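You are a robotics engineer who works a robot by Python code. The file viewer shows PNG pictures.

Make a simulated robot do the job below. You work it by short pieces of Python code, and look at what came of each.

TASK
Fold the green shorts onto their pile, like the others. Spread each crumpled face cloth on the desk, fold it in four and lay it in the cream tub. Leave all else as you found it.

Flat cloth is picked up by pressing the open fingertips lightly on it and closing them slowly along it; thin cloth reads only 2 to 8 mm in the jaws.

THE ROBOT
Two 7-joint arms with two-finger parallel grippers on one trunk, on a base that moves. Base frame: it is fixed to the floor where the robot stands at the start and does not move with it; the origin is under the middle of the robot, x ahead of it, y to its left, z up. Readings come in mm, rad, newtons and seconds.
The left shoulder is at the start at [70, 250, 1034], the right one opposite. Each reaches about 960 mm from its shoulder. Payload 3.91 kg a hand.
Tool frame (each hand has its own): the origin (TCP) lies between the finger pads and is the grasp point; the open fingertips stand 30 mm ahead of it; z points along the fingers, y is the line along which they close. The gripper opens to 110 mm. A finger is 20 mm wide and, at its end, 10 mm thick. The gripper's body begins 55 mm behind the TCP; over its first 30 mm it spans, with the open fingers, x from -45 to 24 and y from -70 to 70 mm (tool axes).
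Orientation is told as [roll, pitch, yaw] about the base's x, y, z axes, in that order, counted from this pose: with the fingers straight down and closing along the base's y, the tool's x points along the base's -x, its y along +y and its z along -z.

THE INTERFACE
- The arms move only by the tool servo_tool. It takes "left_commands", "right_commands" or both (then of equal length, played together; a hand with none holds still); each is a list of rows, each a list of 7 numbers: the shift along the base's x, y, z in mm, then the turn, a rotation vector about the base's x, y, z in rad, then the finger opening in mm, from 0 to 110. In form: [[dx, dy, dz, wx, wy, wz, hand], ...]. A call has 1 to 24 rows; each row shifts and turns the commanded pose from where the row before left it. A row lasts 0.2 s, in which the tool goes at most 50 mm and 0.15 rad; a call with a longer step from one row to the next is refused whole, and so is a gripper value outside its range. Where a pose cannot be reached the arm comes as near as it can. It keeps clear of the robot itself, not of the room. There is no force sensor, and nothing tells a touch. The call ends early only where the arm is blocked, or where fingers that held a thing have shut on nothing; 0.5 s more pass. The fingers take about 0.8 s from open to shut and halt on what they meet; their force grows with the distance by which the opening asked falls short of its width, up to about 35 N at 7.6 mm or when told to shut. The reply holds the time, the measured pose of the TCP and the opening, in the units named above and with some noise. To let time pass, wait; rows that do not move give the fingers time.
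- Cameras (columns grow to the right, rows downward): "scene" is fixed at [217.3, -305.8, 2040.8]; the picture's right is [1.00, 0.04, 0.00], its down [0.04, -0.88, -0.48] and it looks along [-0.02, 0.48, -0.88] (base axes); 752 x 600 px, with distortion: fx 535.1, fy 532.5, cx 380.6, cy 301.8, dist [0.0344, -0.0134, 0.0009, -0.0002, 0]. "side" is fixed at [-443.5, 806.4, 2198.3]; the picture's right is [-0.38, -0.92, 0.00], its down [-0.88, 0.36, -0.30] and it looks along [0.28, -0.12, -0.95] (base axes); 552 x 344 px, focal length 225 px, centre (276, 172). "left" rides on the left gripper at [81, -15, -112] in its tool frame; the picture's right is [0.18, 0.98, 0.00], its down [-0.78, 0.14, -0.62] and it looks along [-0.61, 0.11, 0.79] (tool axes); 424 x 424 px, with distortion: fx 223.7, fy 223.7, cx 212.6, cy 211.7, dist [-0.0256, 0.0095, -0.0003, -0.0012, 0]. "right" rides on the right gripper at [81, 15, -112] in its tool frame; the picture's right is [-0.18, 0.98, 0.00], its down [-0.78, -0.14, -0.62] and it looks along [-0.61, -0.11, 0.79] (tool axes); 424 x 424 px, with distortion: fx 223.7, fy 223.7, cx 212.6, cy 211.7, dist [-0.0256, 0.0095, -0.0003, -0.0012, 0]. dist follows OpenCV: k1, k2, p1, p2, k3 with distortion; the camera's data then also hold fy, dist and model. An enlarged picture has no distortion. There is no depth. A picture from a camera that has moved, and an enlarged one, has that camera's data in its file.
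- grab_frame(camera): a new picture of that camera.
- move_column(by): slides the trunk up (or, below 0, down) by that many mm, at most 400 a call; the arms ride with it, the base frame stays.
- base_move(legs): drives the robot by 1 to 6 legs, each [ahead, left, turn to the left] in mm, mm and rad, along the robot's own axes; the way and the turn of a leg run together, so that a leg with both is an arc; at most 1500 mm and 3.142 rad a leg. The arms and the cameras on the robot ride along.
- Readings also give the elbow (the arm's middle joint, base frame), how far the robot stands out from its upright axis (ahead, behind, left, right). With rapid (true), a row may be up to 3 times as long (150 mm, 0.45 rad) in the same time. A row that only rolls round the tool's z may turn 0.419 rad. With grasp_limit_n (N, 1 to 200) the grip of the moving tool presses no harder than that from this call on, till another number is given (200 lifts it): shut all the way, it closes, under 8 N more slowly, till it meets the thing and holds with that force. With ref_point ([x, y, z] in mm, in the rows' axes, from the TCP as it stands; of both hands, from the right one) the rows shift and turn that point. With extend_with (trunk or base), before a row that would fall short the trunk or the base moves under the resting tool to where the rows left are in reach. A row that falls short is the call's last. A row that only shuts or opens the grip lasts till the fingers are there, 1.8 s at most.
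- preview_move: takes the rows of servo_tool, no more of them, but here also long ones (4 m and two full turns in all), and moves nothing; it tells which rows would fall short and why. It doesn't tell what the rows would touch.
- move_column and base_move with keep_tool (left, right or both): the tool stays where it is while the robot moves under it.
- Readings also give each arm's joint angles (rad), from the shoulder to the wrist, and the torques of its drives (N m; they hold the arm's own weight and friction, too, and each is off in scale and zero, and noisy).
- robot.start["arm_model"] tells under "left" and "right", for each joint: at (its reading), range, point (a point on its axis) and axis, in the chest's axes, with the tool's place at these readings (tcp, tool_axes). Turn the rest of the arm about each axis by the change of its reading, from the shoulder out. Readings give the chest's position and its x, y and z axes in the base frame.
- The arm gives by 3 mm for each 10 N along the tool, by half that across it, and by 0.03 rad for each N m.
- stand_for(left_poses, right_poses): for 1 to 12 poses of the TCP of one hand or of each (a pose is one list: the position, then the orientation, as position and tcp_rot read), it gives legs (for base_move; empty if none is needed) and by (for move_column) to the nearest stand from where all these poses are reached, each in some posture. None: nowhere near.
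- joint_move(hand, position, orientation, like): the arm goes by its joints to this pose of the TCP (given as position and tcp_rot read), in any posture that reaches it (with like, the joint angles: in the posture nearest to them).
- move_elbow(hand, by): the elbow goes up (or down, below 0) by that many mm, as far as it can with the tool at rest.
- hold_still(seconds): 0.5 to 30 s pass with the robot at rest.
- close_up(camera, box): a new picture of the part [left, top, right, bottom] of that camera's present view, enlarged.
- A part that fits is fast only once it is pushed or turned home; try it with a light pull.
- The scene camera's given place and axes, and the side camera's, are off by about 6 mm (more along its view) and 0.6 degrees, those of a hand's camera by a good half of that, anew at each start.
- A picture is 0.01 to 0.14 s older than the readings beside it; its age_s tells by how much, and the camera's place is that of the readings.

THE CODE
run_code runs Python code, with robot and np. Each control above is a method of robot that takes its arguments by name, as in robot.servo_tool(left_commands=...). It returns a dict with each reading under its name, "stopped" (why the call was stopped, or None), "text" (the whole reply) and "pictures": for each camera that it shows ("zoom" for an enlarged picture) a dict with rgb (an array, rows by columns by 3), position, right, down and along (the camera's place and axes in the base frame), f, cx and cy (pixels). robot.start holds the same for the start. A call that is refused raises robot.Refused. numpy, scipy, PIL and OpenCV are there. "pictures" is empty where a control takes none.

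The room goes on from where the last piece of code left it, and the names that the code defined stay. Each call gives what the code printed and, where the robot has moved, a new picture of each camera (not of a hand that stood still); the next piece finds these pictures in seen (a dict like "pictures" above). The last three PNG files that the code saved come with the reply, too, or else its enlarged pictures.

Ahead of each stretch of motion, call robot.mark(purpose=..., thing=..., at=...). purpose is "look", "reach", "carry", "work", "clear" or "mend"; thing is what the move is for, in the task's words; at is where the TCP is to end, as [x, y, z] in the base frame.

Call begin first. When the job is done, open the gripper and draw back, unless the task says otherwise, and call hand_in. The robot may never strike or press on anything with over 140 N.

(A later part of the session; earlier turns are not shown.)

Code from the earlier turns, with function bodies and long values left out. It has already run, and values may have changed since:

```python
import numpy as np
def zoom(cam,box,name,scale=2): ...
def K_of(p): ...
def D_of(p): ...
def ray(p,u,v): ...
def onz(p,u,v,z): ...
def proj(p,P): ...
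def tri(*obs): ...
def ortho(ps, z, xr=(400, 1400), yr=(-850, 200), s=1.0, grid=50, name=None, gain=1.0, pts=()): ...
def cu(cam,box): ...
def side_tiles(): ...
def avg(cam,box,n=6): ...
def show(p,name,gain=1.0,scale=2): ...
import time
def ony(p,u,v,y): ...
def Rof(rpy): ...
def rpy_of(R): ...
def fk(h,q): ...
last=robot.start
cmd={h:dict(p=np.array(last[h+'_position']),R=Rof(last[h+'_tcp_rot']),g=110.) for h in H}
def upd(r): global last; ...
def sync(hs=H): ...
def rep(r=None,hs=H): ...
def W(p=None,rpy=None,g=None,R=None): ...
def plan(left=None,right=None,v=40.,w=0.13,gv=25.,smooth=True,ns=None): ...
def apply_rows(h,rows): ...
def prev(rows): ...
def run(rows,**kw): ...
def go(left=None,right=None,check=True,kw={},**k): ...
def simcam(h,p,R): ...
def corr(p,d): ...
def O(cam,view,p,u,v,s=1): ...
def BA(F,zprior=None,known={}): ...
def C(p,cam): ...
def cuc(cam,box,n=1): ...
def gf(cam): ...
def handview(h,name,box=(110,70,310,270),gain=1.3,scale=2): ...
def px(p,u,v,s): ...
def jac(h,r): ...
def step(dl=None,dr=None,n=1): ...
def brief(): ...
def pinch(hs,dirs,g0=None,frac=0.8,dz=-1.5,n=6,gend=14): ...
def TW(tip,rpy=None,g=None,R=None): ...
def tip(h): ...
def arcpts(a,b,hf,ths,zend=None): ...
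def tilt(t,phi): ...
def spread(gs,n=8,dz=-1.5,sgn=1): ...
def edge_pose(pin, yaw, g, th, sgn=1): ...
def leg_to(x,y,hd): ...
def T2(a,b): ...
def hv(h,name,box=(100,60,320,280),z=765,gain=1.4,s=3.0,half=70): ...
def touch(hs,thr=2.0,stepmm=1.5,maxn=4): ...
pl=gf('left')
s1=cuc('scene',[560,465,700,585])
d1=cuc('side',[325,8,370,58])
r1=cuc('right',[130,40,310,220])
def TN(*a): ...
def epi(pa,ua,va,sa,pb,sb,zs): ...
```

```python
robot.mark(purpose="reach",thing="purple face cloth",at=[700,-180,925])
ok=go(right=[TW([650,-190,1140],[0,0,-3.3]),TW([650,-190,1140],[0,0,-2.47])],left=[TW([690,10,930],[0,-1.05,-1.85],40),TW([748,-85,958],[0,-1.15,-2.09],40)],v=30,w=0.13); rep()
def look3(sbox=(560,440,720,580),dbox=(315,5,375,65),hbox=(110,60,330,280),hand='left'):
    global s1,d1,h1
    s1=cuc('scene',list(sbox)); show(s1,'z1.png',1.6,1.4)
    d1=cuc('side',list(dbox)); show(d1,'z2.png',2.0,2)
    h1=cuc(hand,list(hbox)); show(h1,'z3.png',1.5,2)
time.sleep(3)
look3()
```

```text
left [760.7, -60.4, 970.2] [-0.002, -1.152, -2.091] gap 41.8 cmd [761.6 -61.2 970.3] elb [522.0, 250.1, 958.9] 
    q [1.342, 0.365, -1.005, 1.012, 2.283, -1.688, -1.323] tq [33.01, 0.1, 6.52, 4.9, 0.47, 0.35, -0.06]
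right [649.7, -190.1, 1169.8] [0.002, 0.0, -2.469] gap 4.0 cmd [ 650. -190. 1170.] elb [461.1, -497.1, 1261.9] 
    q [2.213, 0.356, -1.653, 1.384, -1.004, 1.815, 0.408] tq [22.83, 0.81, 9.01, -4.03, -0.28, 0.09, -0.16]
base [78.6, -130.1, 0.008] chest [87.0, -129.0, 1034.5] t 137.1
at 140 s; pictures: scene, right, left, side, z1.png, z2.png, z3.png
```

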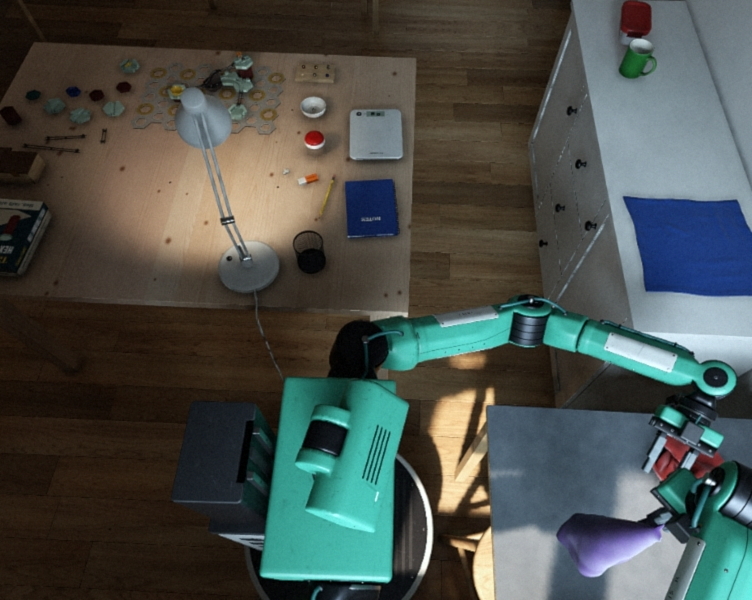

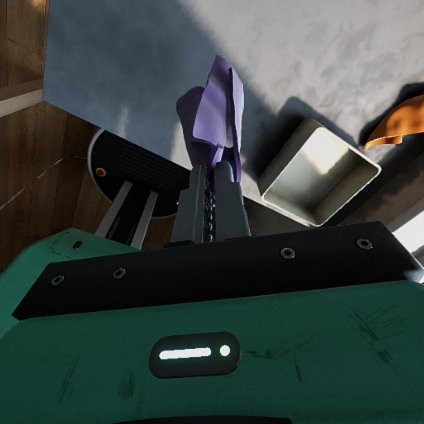

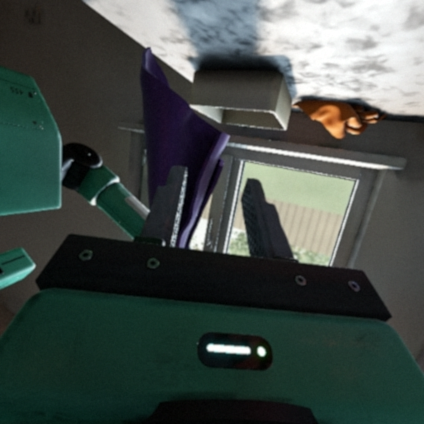

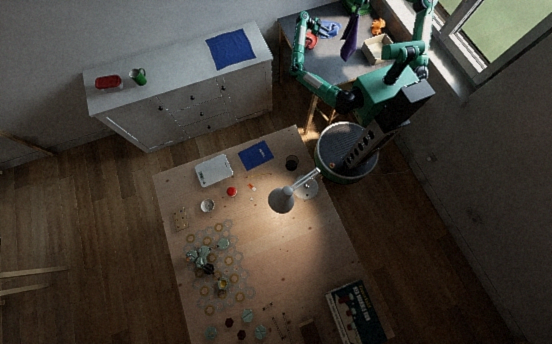

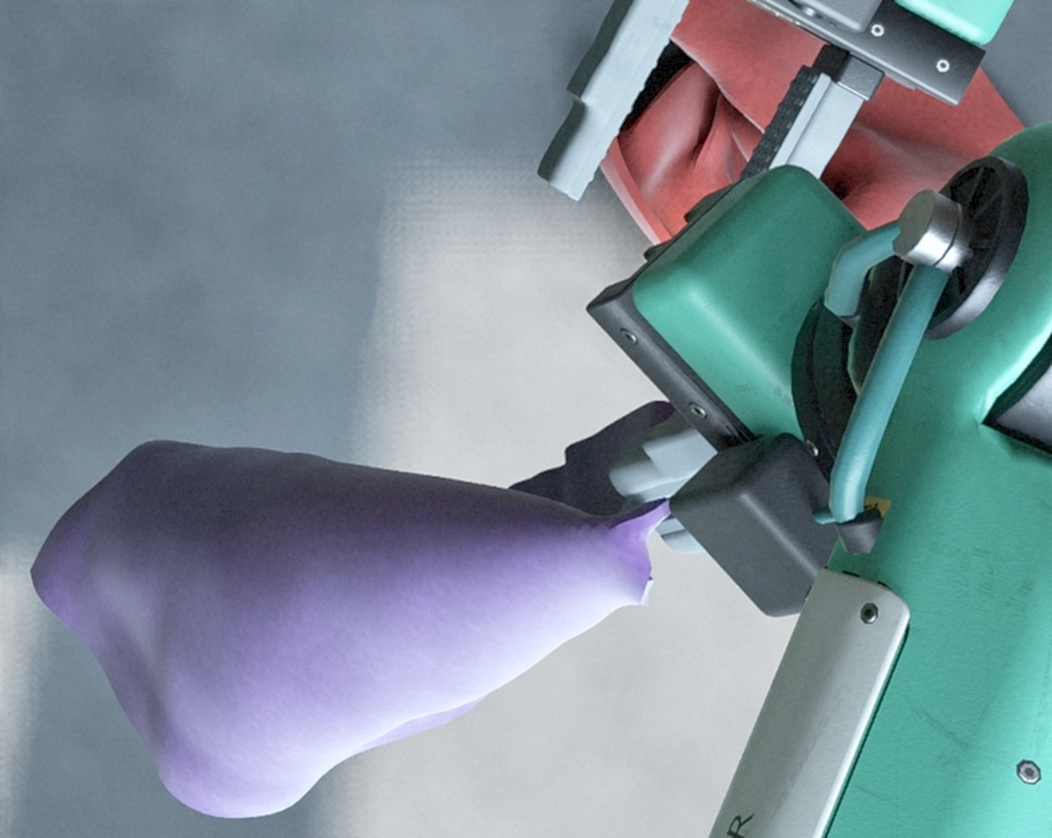

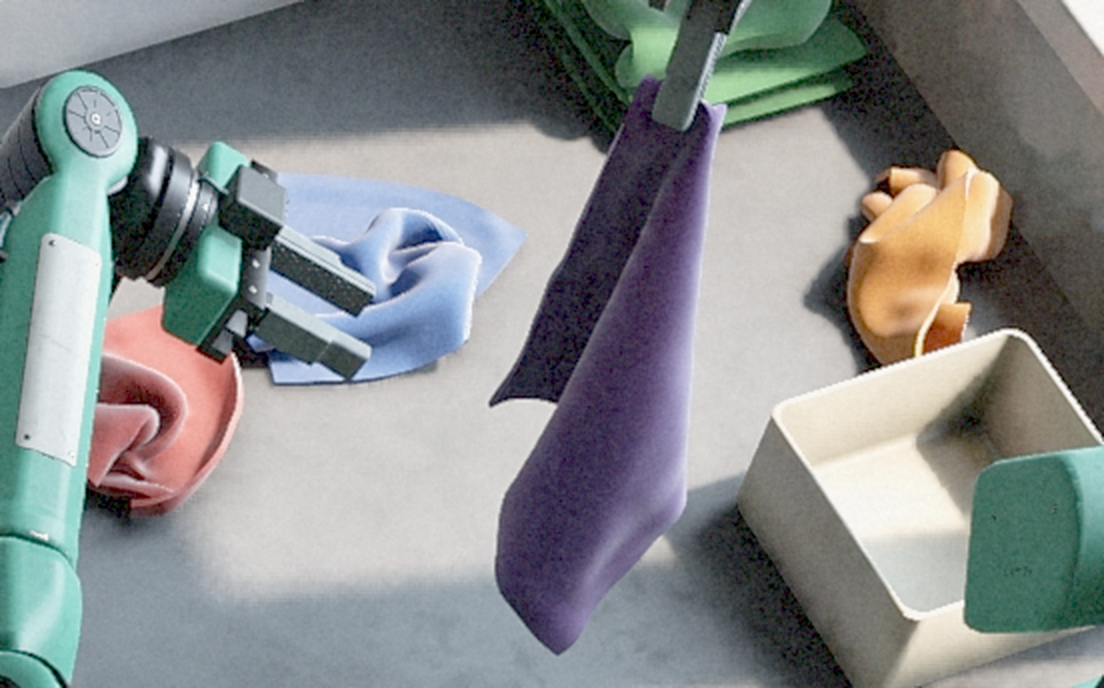

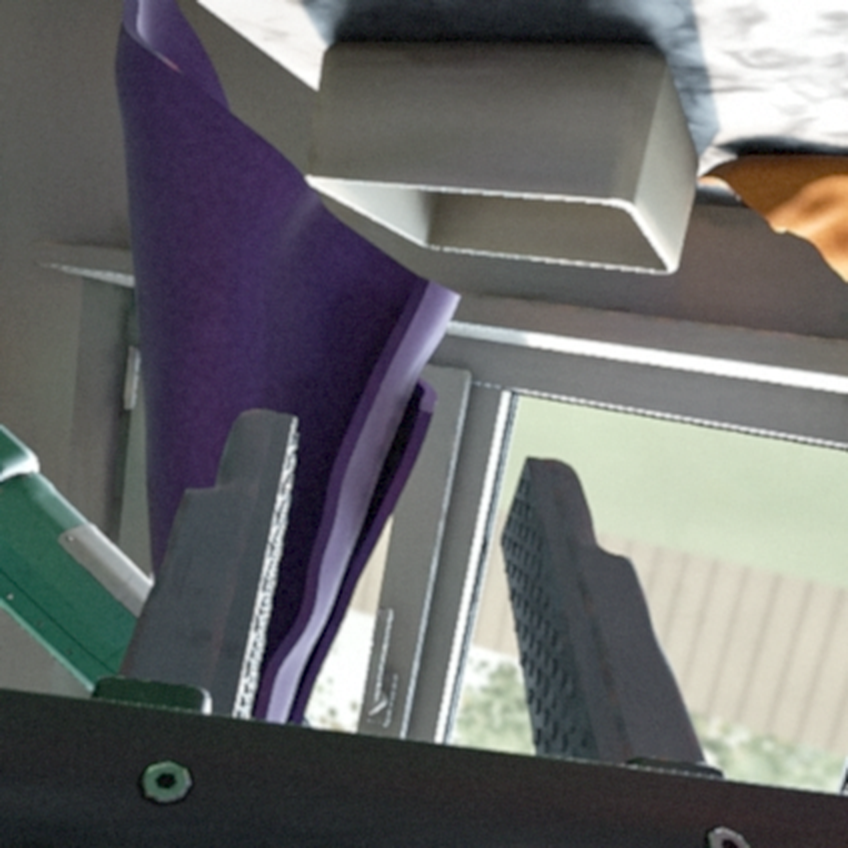

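```python
r1=cuc('right',[150,30,290,170]); show(r1,'z1.png',1.4,2.2)
print('P1',TN((h1,430,282,2),(d1,492,404,2)))
print('P3',epi(h1,428,385,2,r1,2.2,(930,940,950,960)))
print('P1e',epi(h1,430,282,2,r1,2.2,(910,920,930)))
print('bottom edge',epi(d1,555,402,2,h1,2,(900,910,920)))
```

```text
P1 (array([ 707.9, -168.4,  910. ]), [0.8, 0.8])
P3 [(930, [-9499.0, -23838.0, 930.0], [2260.0, 3007.0]), (940, [1826.0, 2411.0, 940.0], [2774.0, 3821.0]), (950, [13152.0, 28661.0, 950.0], [2334.0, 3125.0]), (960, [24478.0, 54910.0, 960.0], [2318.0, 3098.0])]
P1e [(910, [706.0, -174.0, 910.0], [462.0, 200.0]), (920, [743.0, -91.0, 920.0], [155.0, -296.0]), (930, [781.0, -9.0, 930.0], [-310.0, -1047.0])]
bottom edge [(900, [702.0, -214.0, 900.0], [470.0, 270.0]), (910, [693.0, -206.0, 910.0], [432.0, 294.0]), (920, [684.0, -198.0, 920.0], [393.0, 319.0])]
at 140 s; pictures: z1.png
```

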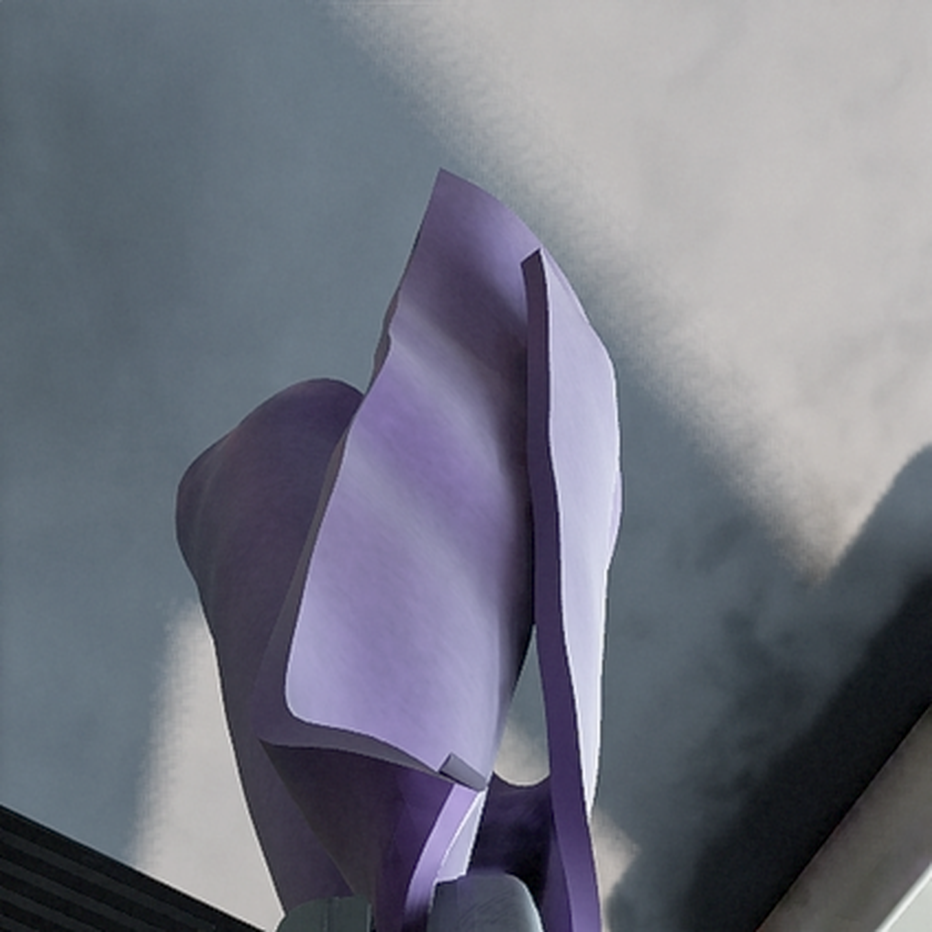

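```python
print('P3',TN((h1,428,385,2),(r1,531,255,2.2)),'P1',TN((h1,430,282,2),(d1,492,404,2),(r1,441,168,2.2)))
ok=go(left=[TW([718,-143,940],[0,-1.15,-1.95],32),TW([700,-191,917],[0,-1.15,-1.92],30)],v=[30,15]); rep(hs=['left'])
look3(hbox=(130,90,300,260))
```

```text
P3 (array([ 705.4, -188.1,  939. ]), [0.5, 0.5]) P1 (array([ 708.3, -167.7,  910.1]), [0.8, 1.2, 0.8])
left [709.3, -164.8, 928.9] [-0.012, -1.154, -1.909] gap 31.8 cmd [ 709.4 -165.3  929.3] elb [510.0, 250.0, 914.9] 
    q [1.225, 0.365, -1.058, 1.347, 2.168, -1.272, -1.1] tq [31.88, -0.63, 7.84, 4.79, 0.51, 0.3, -0.12]
base [78.6, -130.1, 0.008] chest [86.7, -129.1, 1033.6] t 141.9
at 142 s; pictures: scene, left, side, z1.png, z2.png, z3.png
```

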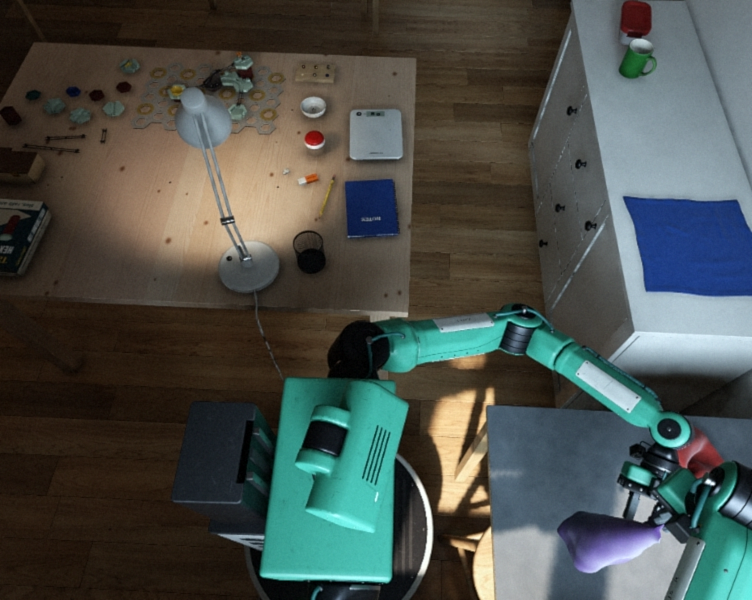

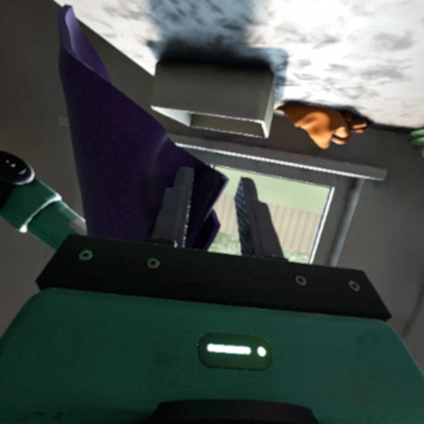

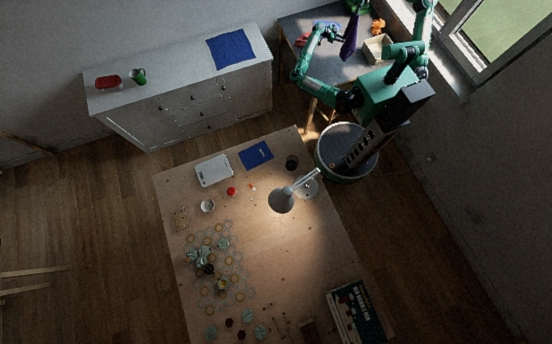

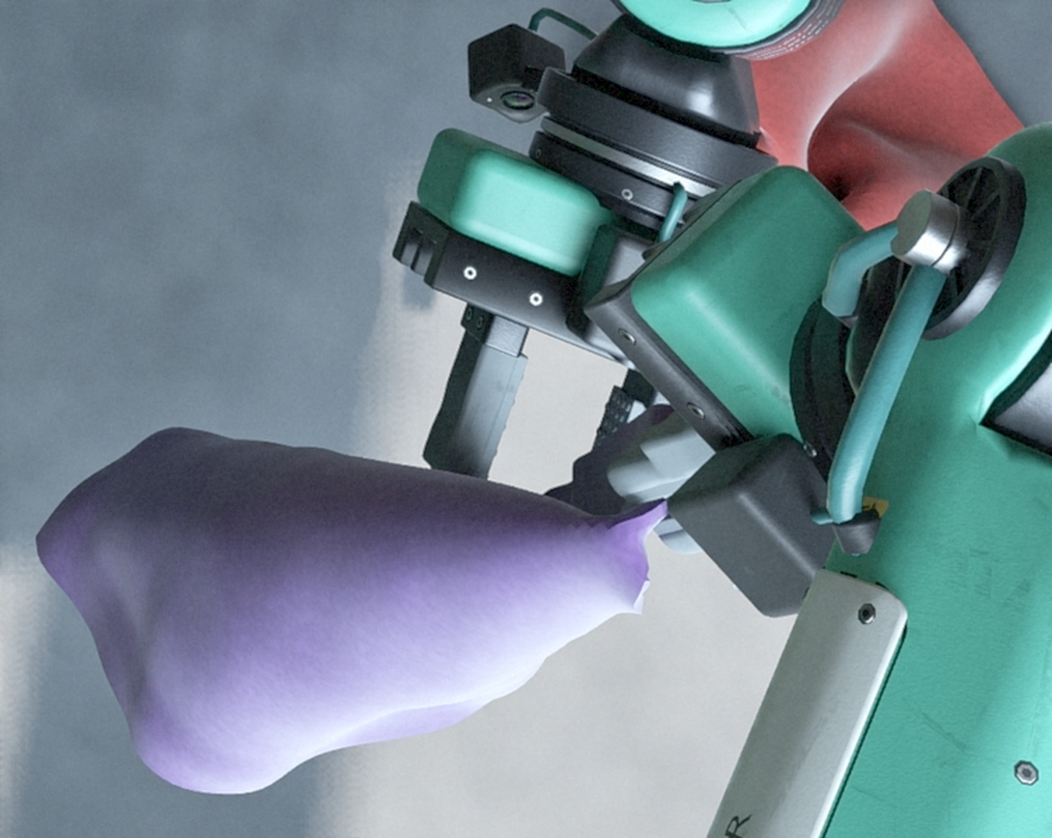

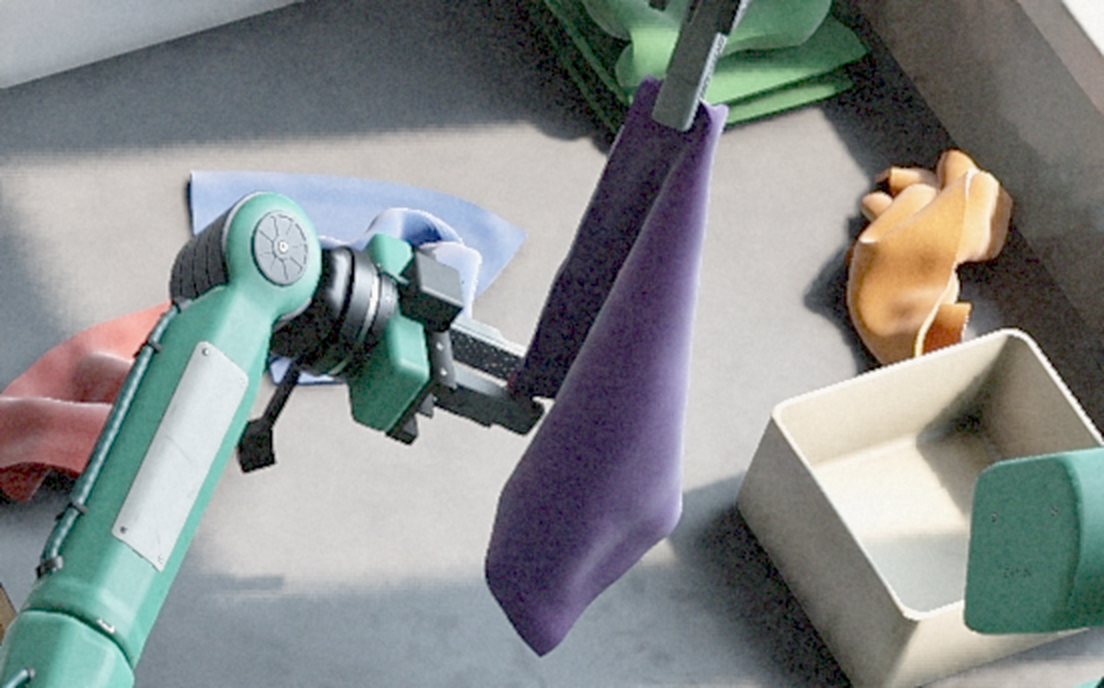

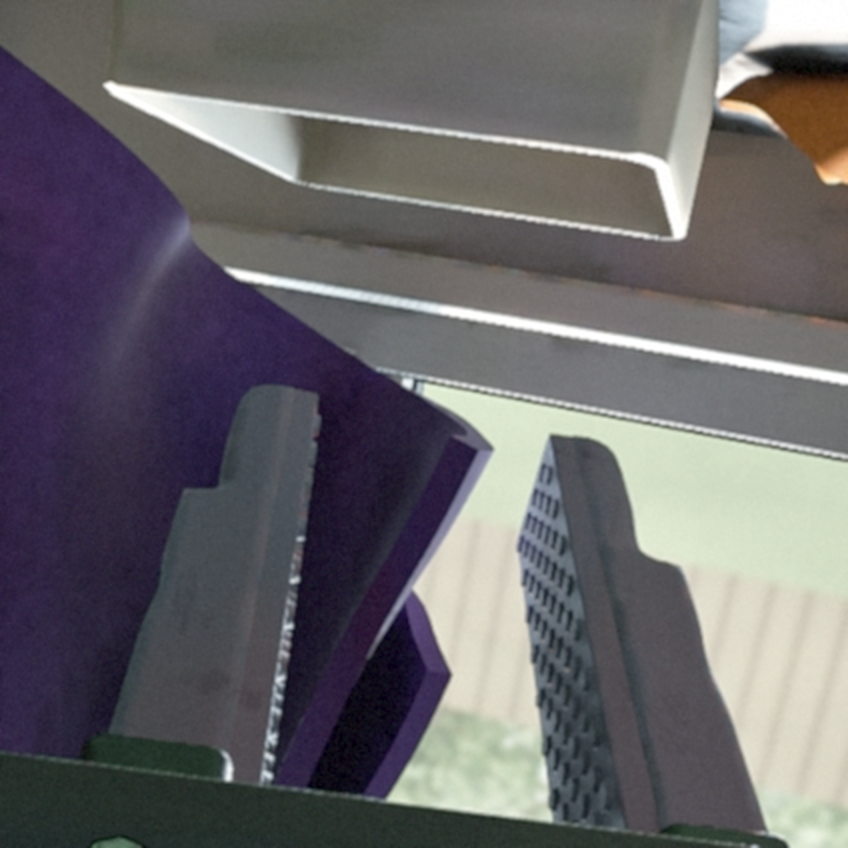

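```python
def intool(h,P):
    R=Rof(last[h+'_tcp_rot']); return (R.T@(np.array(P)-last[h+'_position'])).round(1)
P=TN((h1,462,437,2),(d1,512,385,2)); print(P,intool('left',P[0]))
look3(hbox=(130,90,300,260)); r1=cuc('right',[150,30,290,170]); show(r1,'z1.png',1.4,2.2)
```

```text
(array([ 709.3, -182.8,  912.4]), [3.5, 3.5]) [ 8.2  6.2 22.1]
at 142 s; pictures: z2.png, z3.png, z1.png
```

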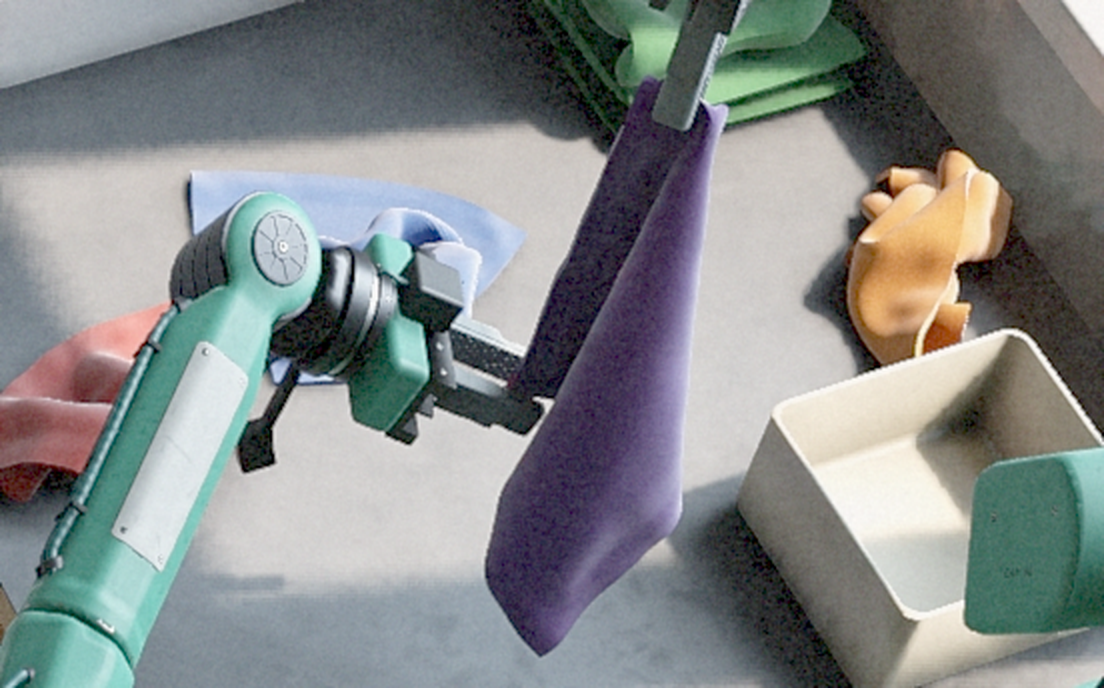

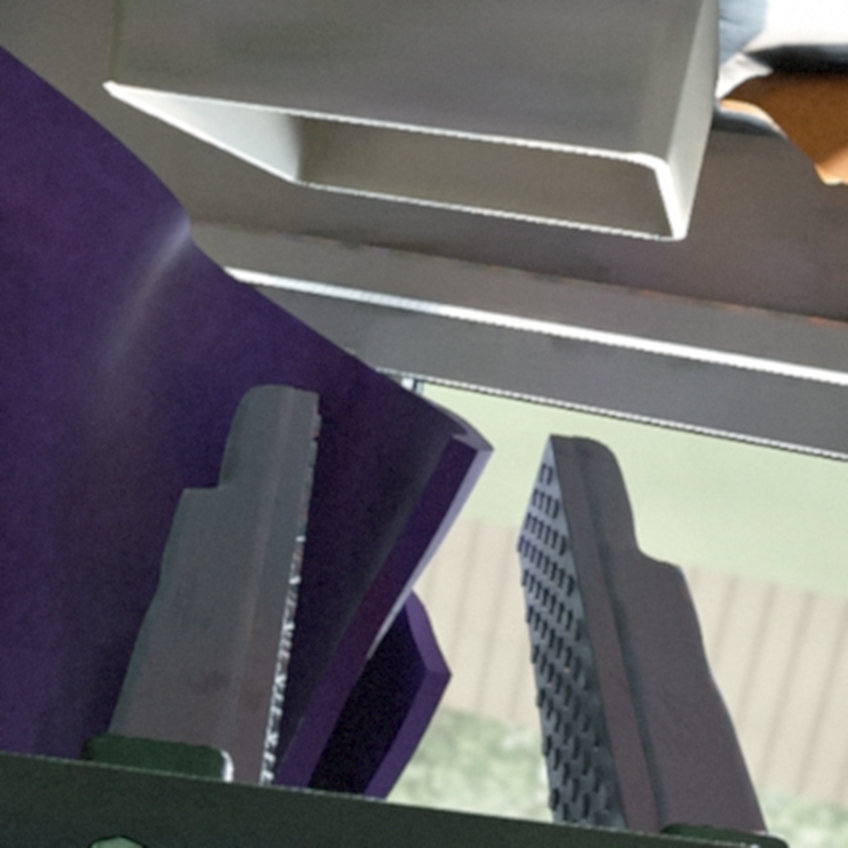

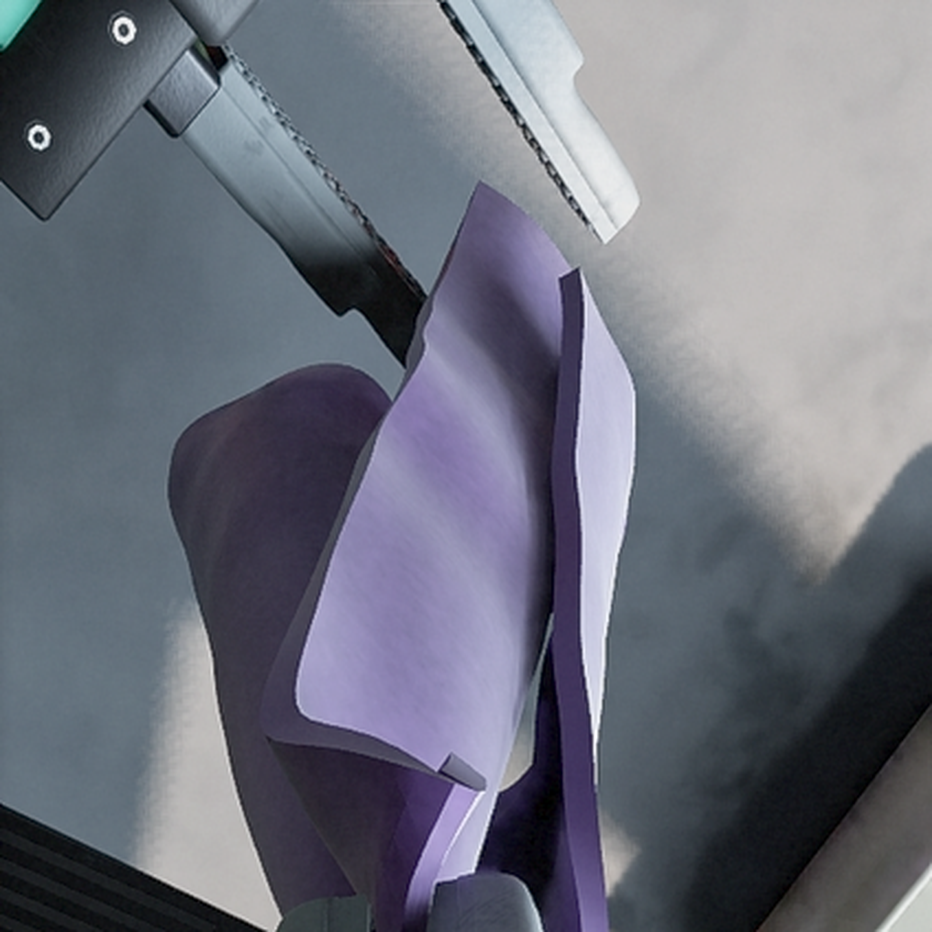

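```python
P=TN((h1,462,437,2),(r1,481,181,2.2)); print(P,intool('left',P[0]))
P=TN((h1,447,675,2),(r1,570,272,2.2)); print('P3',P,intool('left',P[0]))
R=cmd['left']['R']
ok=go(left=[W(cmd['left']['p']+R@[-1,3,11],None,26)],v=8)
run({'left':np.array([[0,0,0,0,0,0,0.]])}); brief()
look3(hbox=(130,90,300,260)); r1=cuc('right',[150,30,290,170]); show(r1,'z1.png',1.4,2.2)
```

```text
(array([ 709.4, -175.3,  909.3]), [0.9, 0.9]) [13.9  3.8 16.9]
P3 (array([ 707.7, -195.6,  948. ]), [0.8, 0.8]) [-29.4   8.9  19.2]
left [708.7, -174.9, 925.8] dz 0.1 gap 2.8 tq [31.91, -1.12, 7.55, 5.11] | right [649.4, -190.5, 1169.8] dz -0.2 gap 4.0 tq [23.31, 0.32, 8.92, -4.15]
at 145 s; pictures: scene, left, side, z2.png, z3.png, z1.png
```

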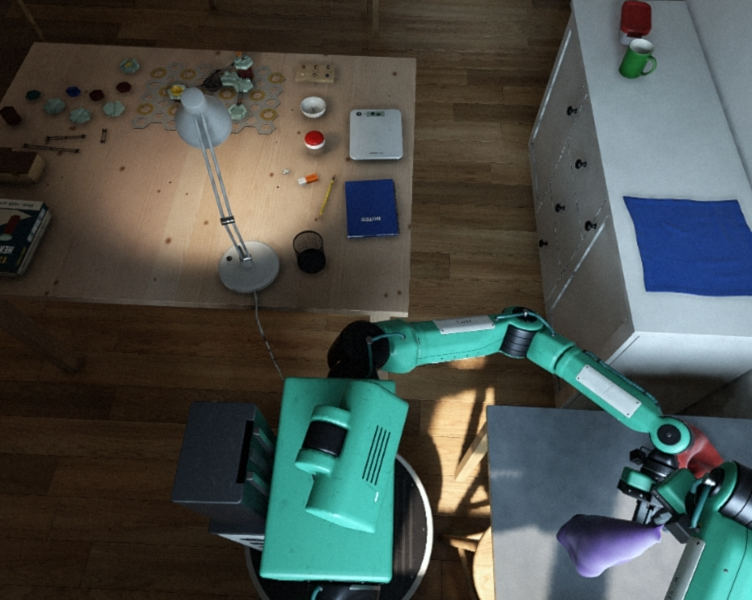

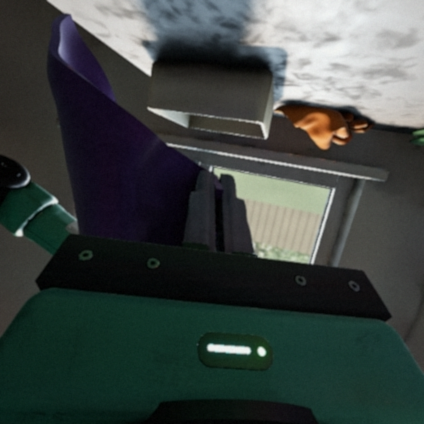

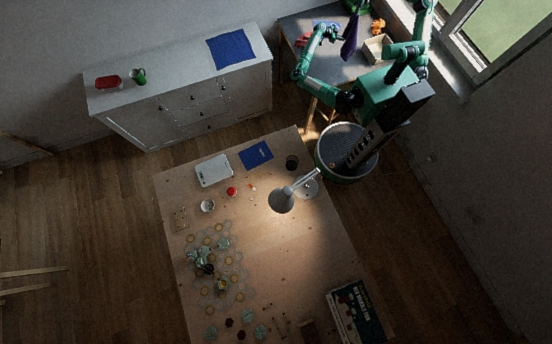

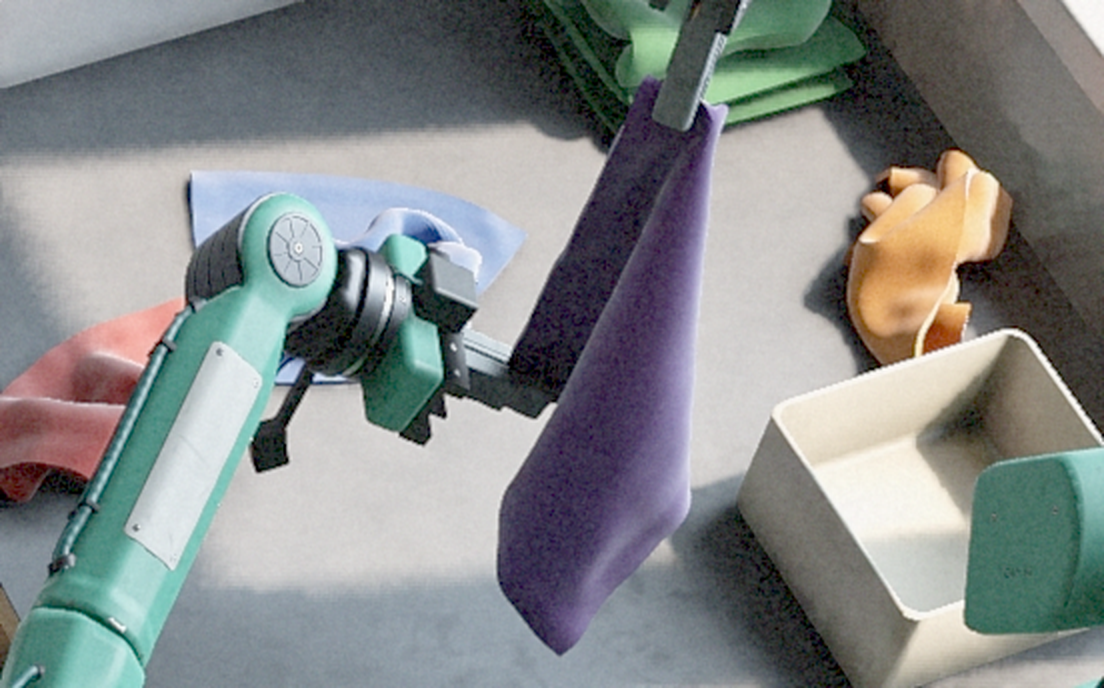

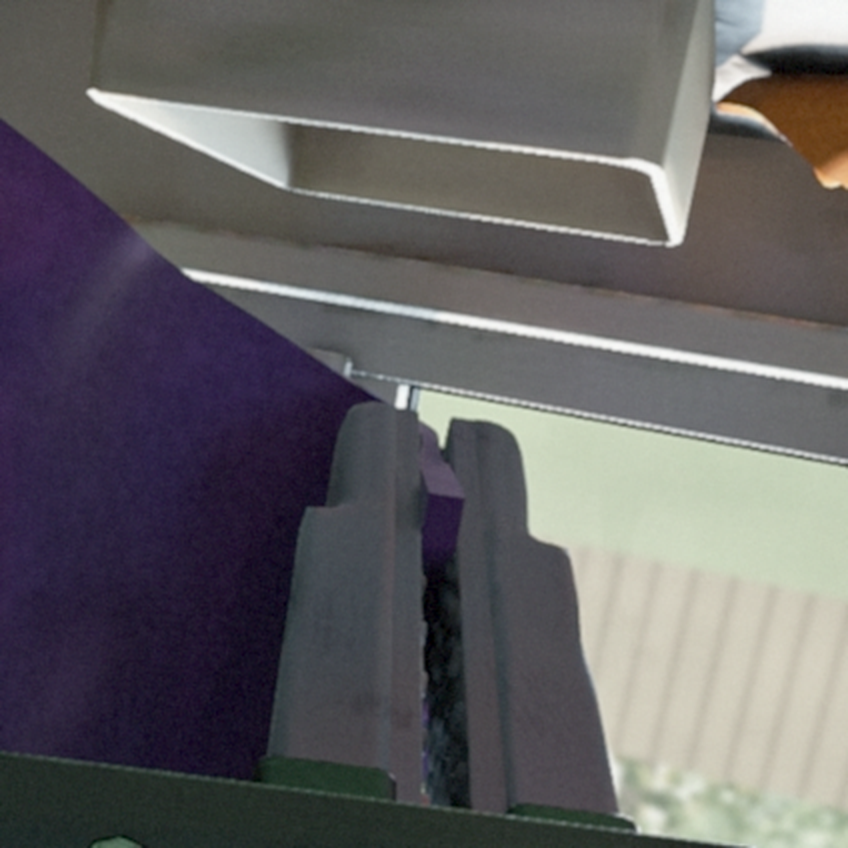

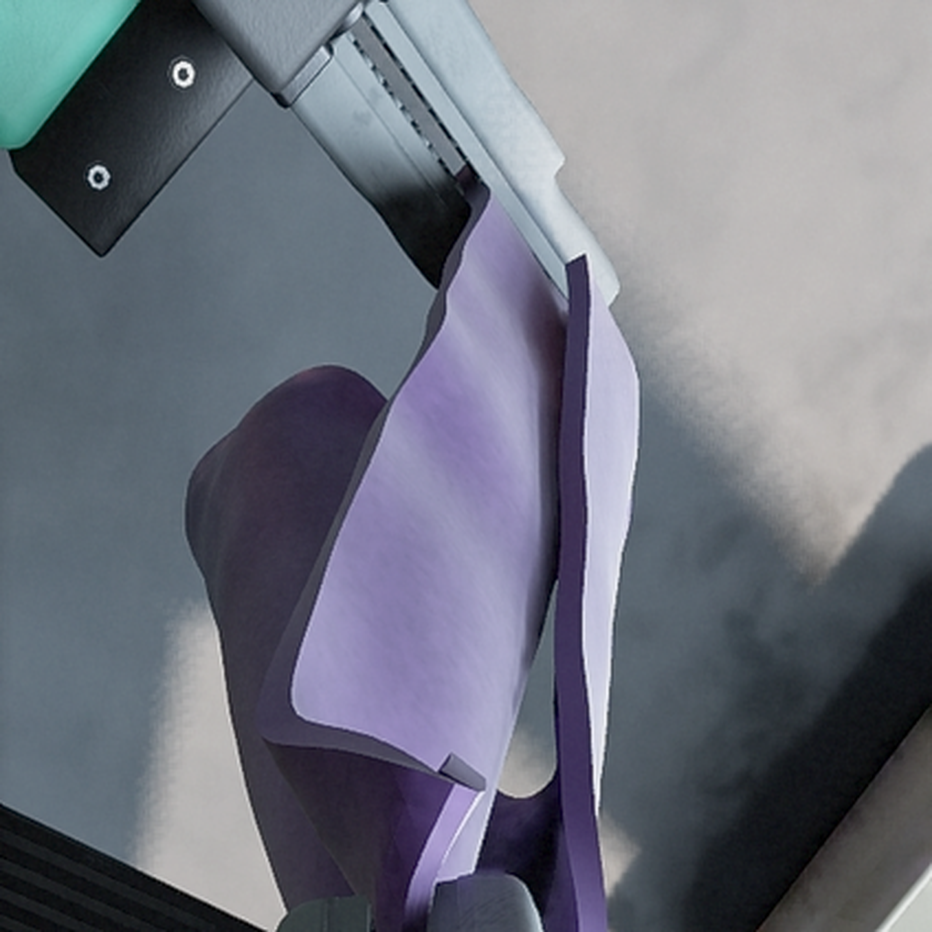

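```python
robot.mark(purpose="work",thing="purple face cloth",at=[760,-222,805])
WL=[TW([665,-92,958],[0,-0.75,-1.75]),TW([590,-10,1035],[0,-0.25,-1.6]),TW([545,0,1060],[0,0,-1.57])]
WR=[TW([625,-215,1125],[0,0,-2.7]),TW([580,-222,1085],[0,0,-3.0]),TW([545,-222,1060],[0,0,-3.14])]
ok=go(WL,WR,v=30,w=0.12); rep()
time.sleep(2)
show(cuc('scene',[470,400,700,600]),'z1.png',1.5,1.3); show(cuc('side',[300,10,390,80]),'z2.png',1.8,2); show(gf('right'),'z3.png',1.4,2)
```

```text
left [544.5, 1.1, 1089.7] [0.0, 0.005, -1.569] gap 2.8 cmd [ 545.   -0. 1090.] elb [447.8, 345.1, 1182.0] 
    q [2.021, 0.637, -1.428, 1.913, 2.058, -1.822, -0.211] tq [22.61, -2.55, 7.73, -3.44, -0.1, -0.2, 0.01]
right [543.9, -222.2, 1089.8] [-0.002, -0.002, -3.142] gap 4.0 cmd [ 545. -222. 1090.] elb [417.0, -572.1, 1266.9] 
    q [2.309, 0.557, -1.777, 1.888, -0.925, 1.576, 1.274] tq [18.24, -2.0, 8.22, -5.46, -0.29, 0.41, 0.06]
base [78.6, -130.1, 0.008] chest [85.5, -129.6, 1033.8] t 148.0
at 150 s; pictures: scene, right, left, side, z1.png, z2.png, z3.png
```

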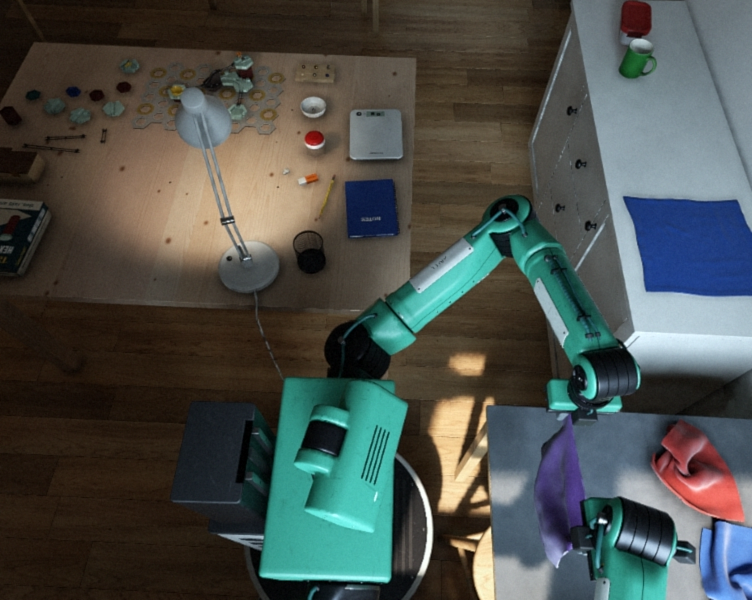

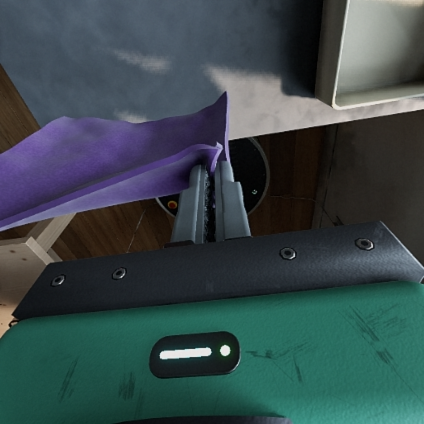

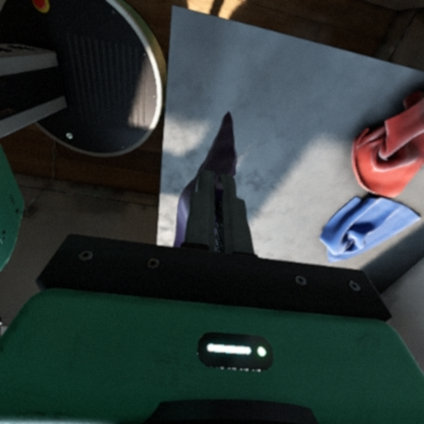

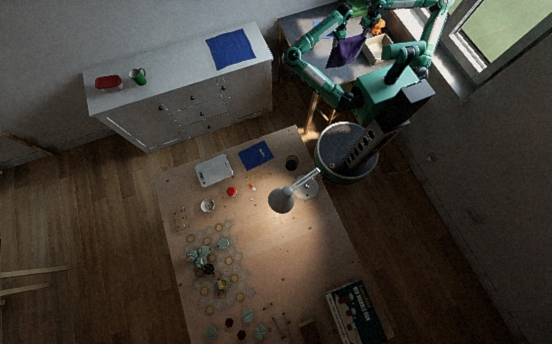

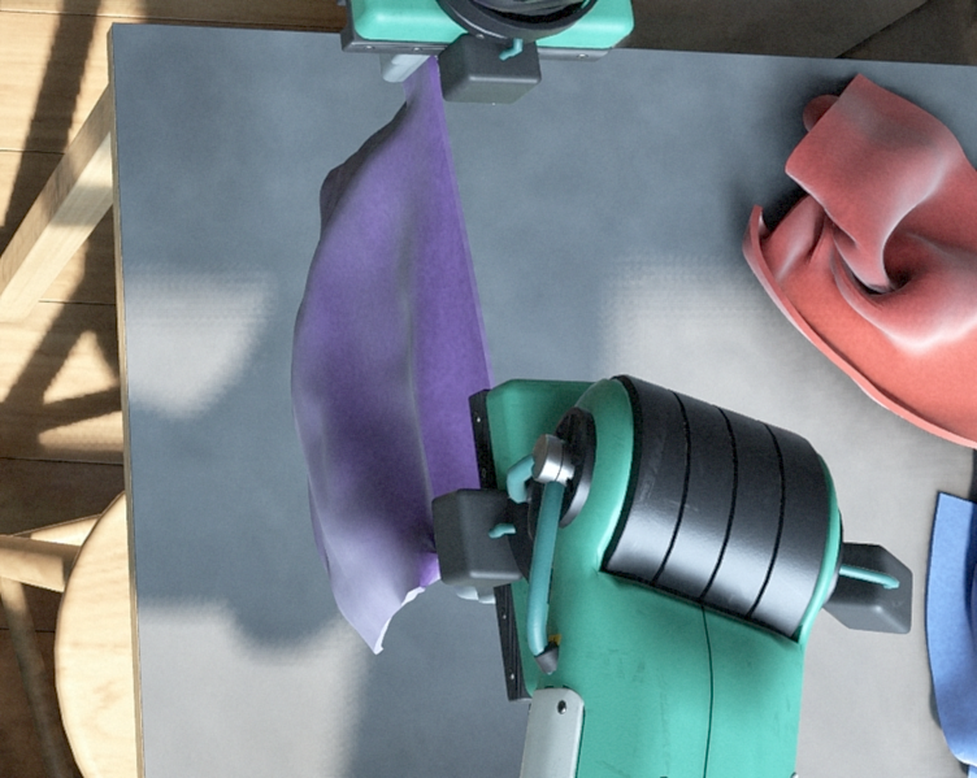

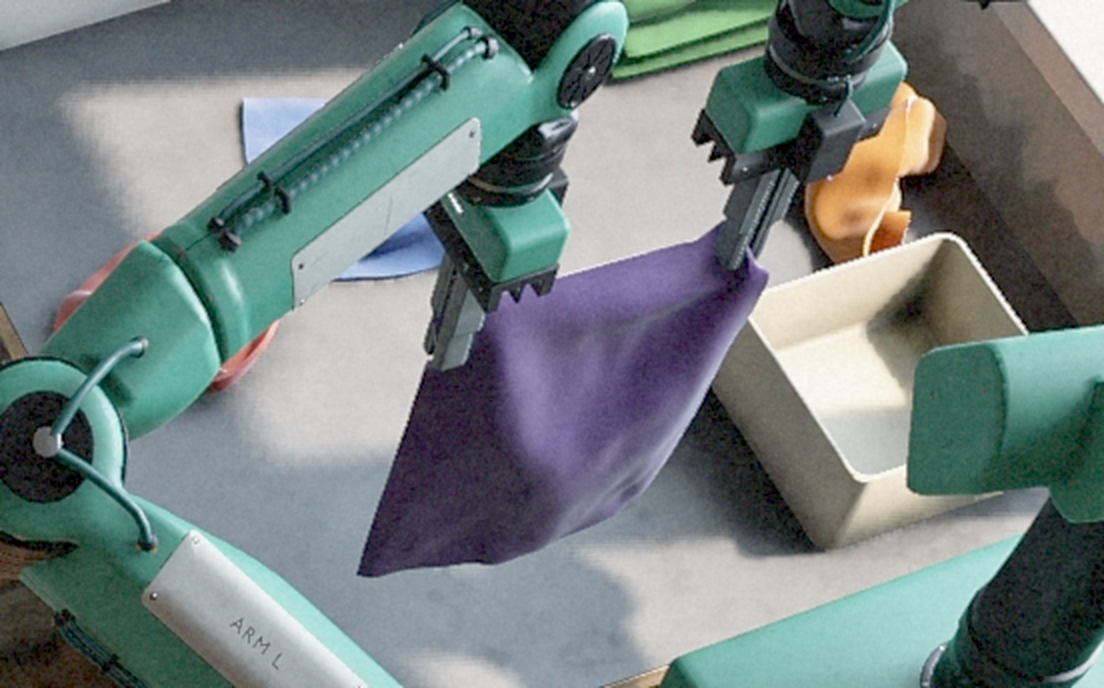

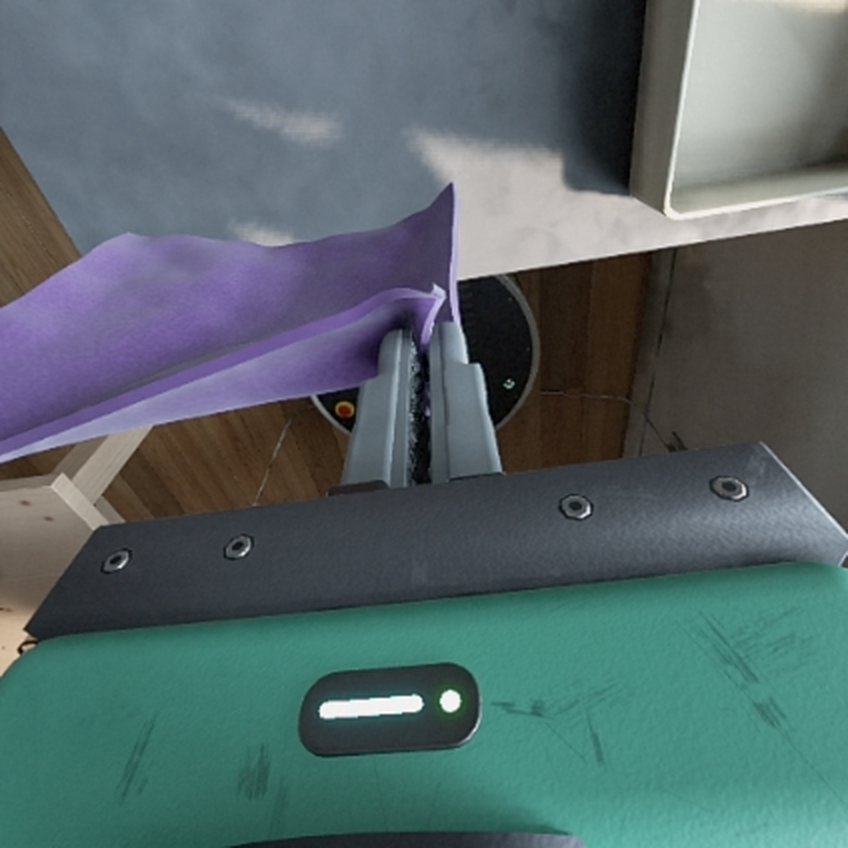

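```python
WL=[TW([505,0,1000],[0,0,-1.57]),TW([560,0,950],[-0.1,0,-1.57]),TW([690,0,830],[-0.35,0,-1.57]),TW([752,0,773],[-0.5,0,-1.57])]
WR=[TW([505,-222,1000],[0,0,-3.14]),TW([560,-222,950],[0,0,-3.14]),TW([690,-222,828],[0,0,-3.14]),TW([752,-222,768],[0,0,-3.14])]
ok=go(WL,WR,v=[30,30,32,22]); rep()
def top(name='z1.png',z=766,xr=(440,880),yr=(-320,120),s=2.2,box=(470,380,752,600),pts=()):
    p=cuc('scene',list(box)); ortho([p],z,xr=xr,yr=yr,s=s,name=name,gain=1.3,pts=pts); return p
psn=top(); show(cuc('side',[300,10,390,80]),'z2.png',1.8,2); show(gf('right'),'z3.png',1.4,2)
```

```text
left [765.8, 0.9, 799.2] [-0.501, -0.002, -1.569] gap 2.8 cmd [766.4   0.  799.3] elb [542.0, 199.9, 1012.9] 
    q [1.524, 0.241, -1.677, 0.873, 1.908, -1.852, -0.92] tq [34.82, 0.36, 6.44, 0.11, -0.12, -0.3, -0.05]
right [751.3, -222.0, 797.8] [-0.005, -0.004, 3.14] gap 4.0 cmd [ 752. -222.  798.] elb [528.8, -501.1, 1104.1] 
    q [1.778, 0.36, -2.016, 1.401, -1.3, 1.243, 0.96] tq [27.99, 1.18, 8.76, -2.19, -0.4, 0.13, 0.1]
base [78.6, -130.1, 0.008] chest [87.2, -129.6, 1033.4] t 154.1
at 154 s; pictures: scene, right, left, side, z1.png, z2.png, z3.png
```

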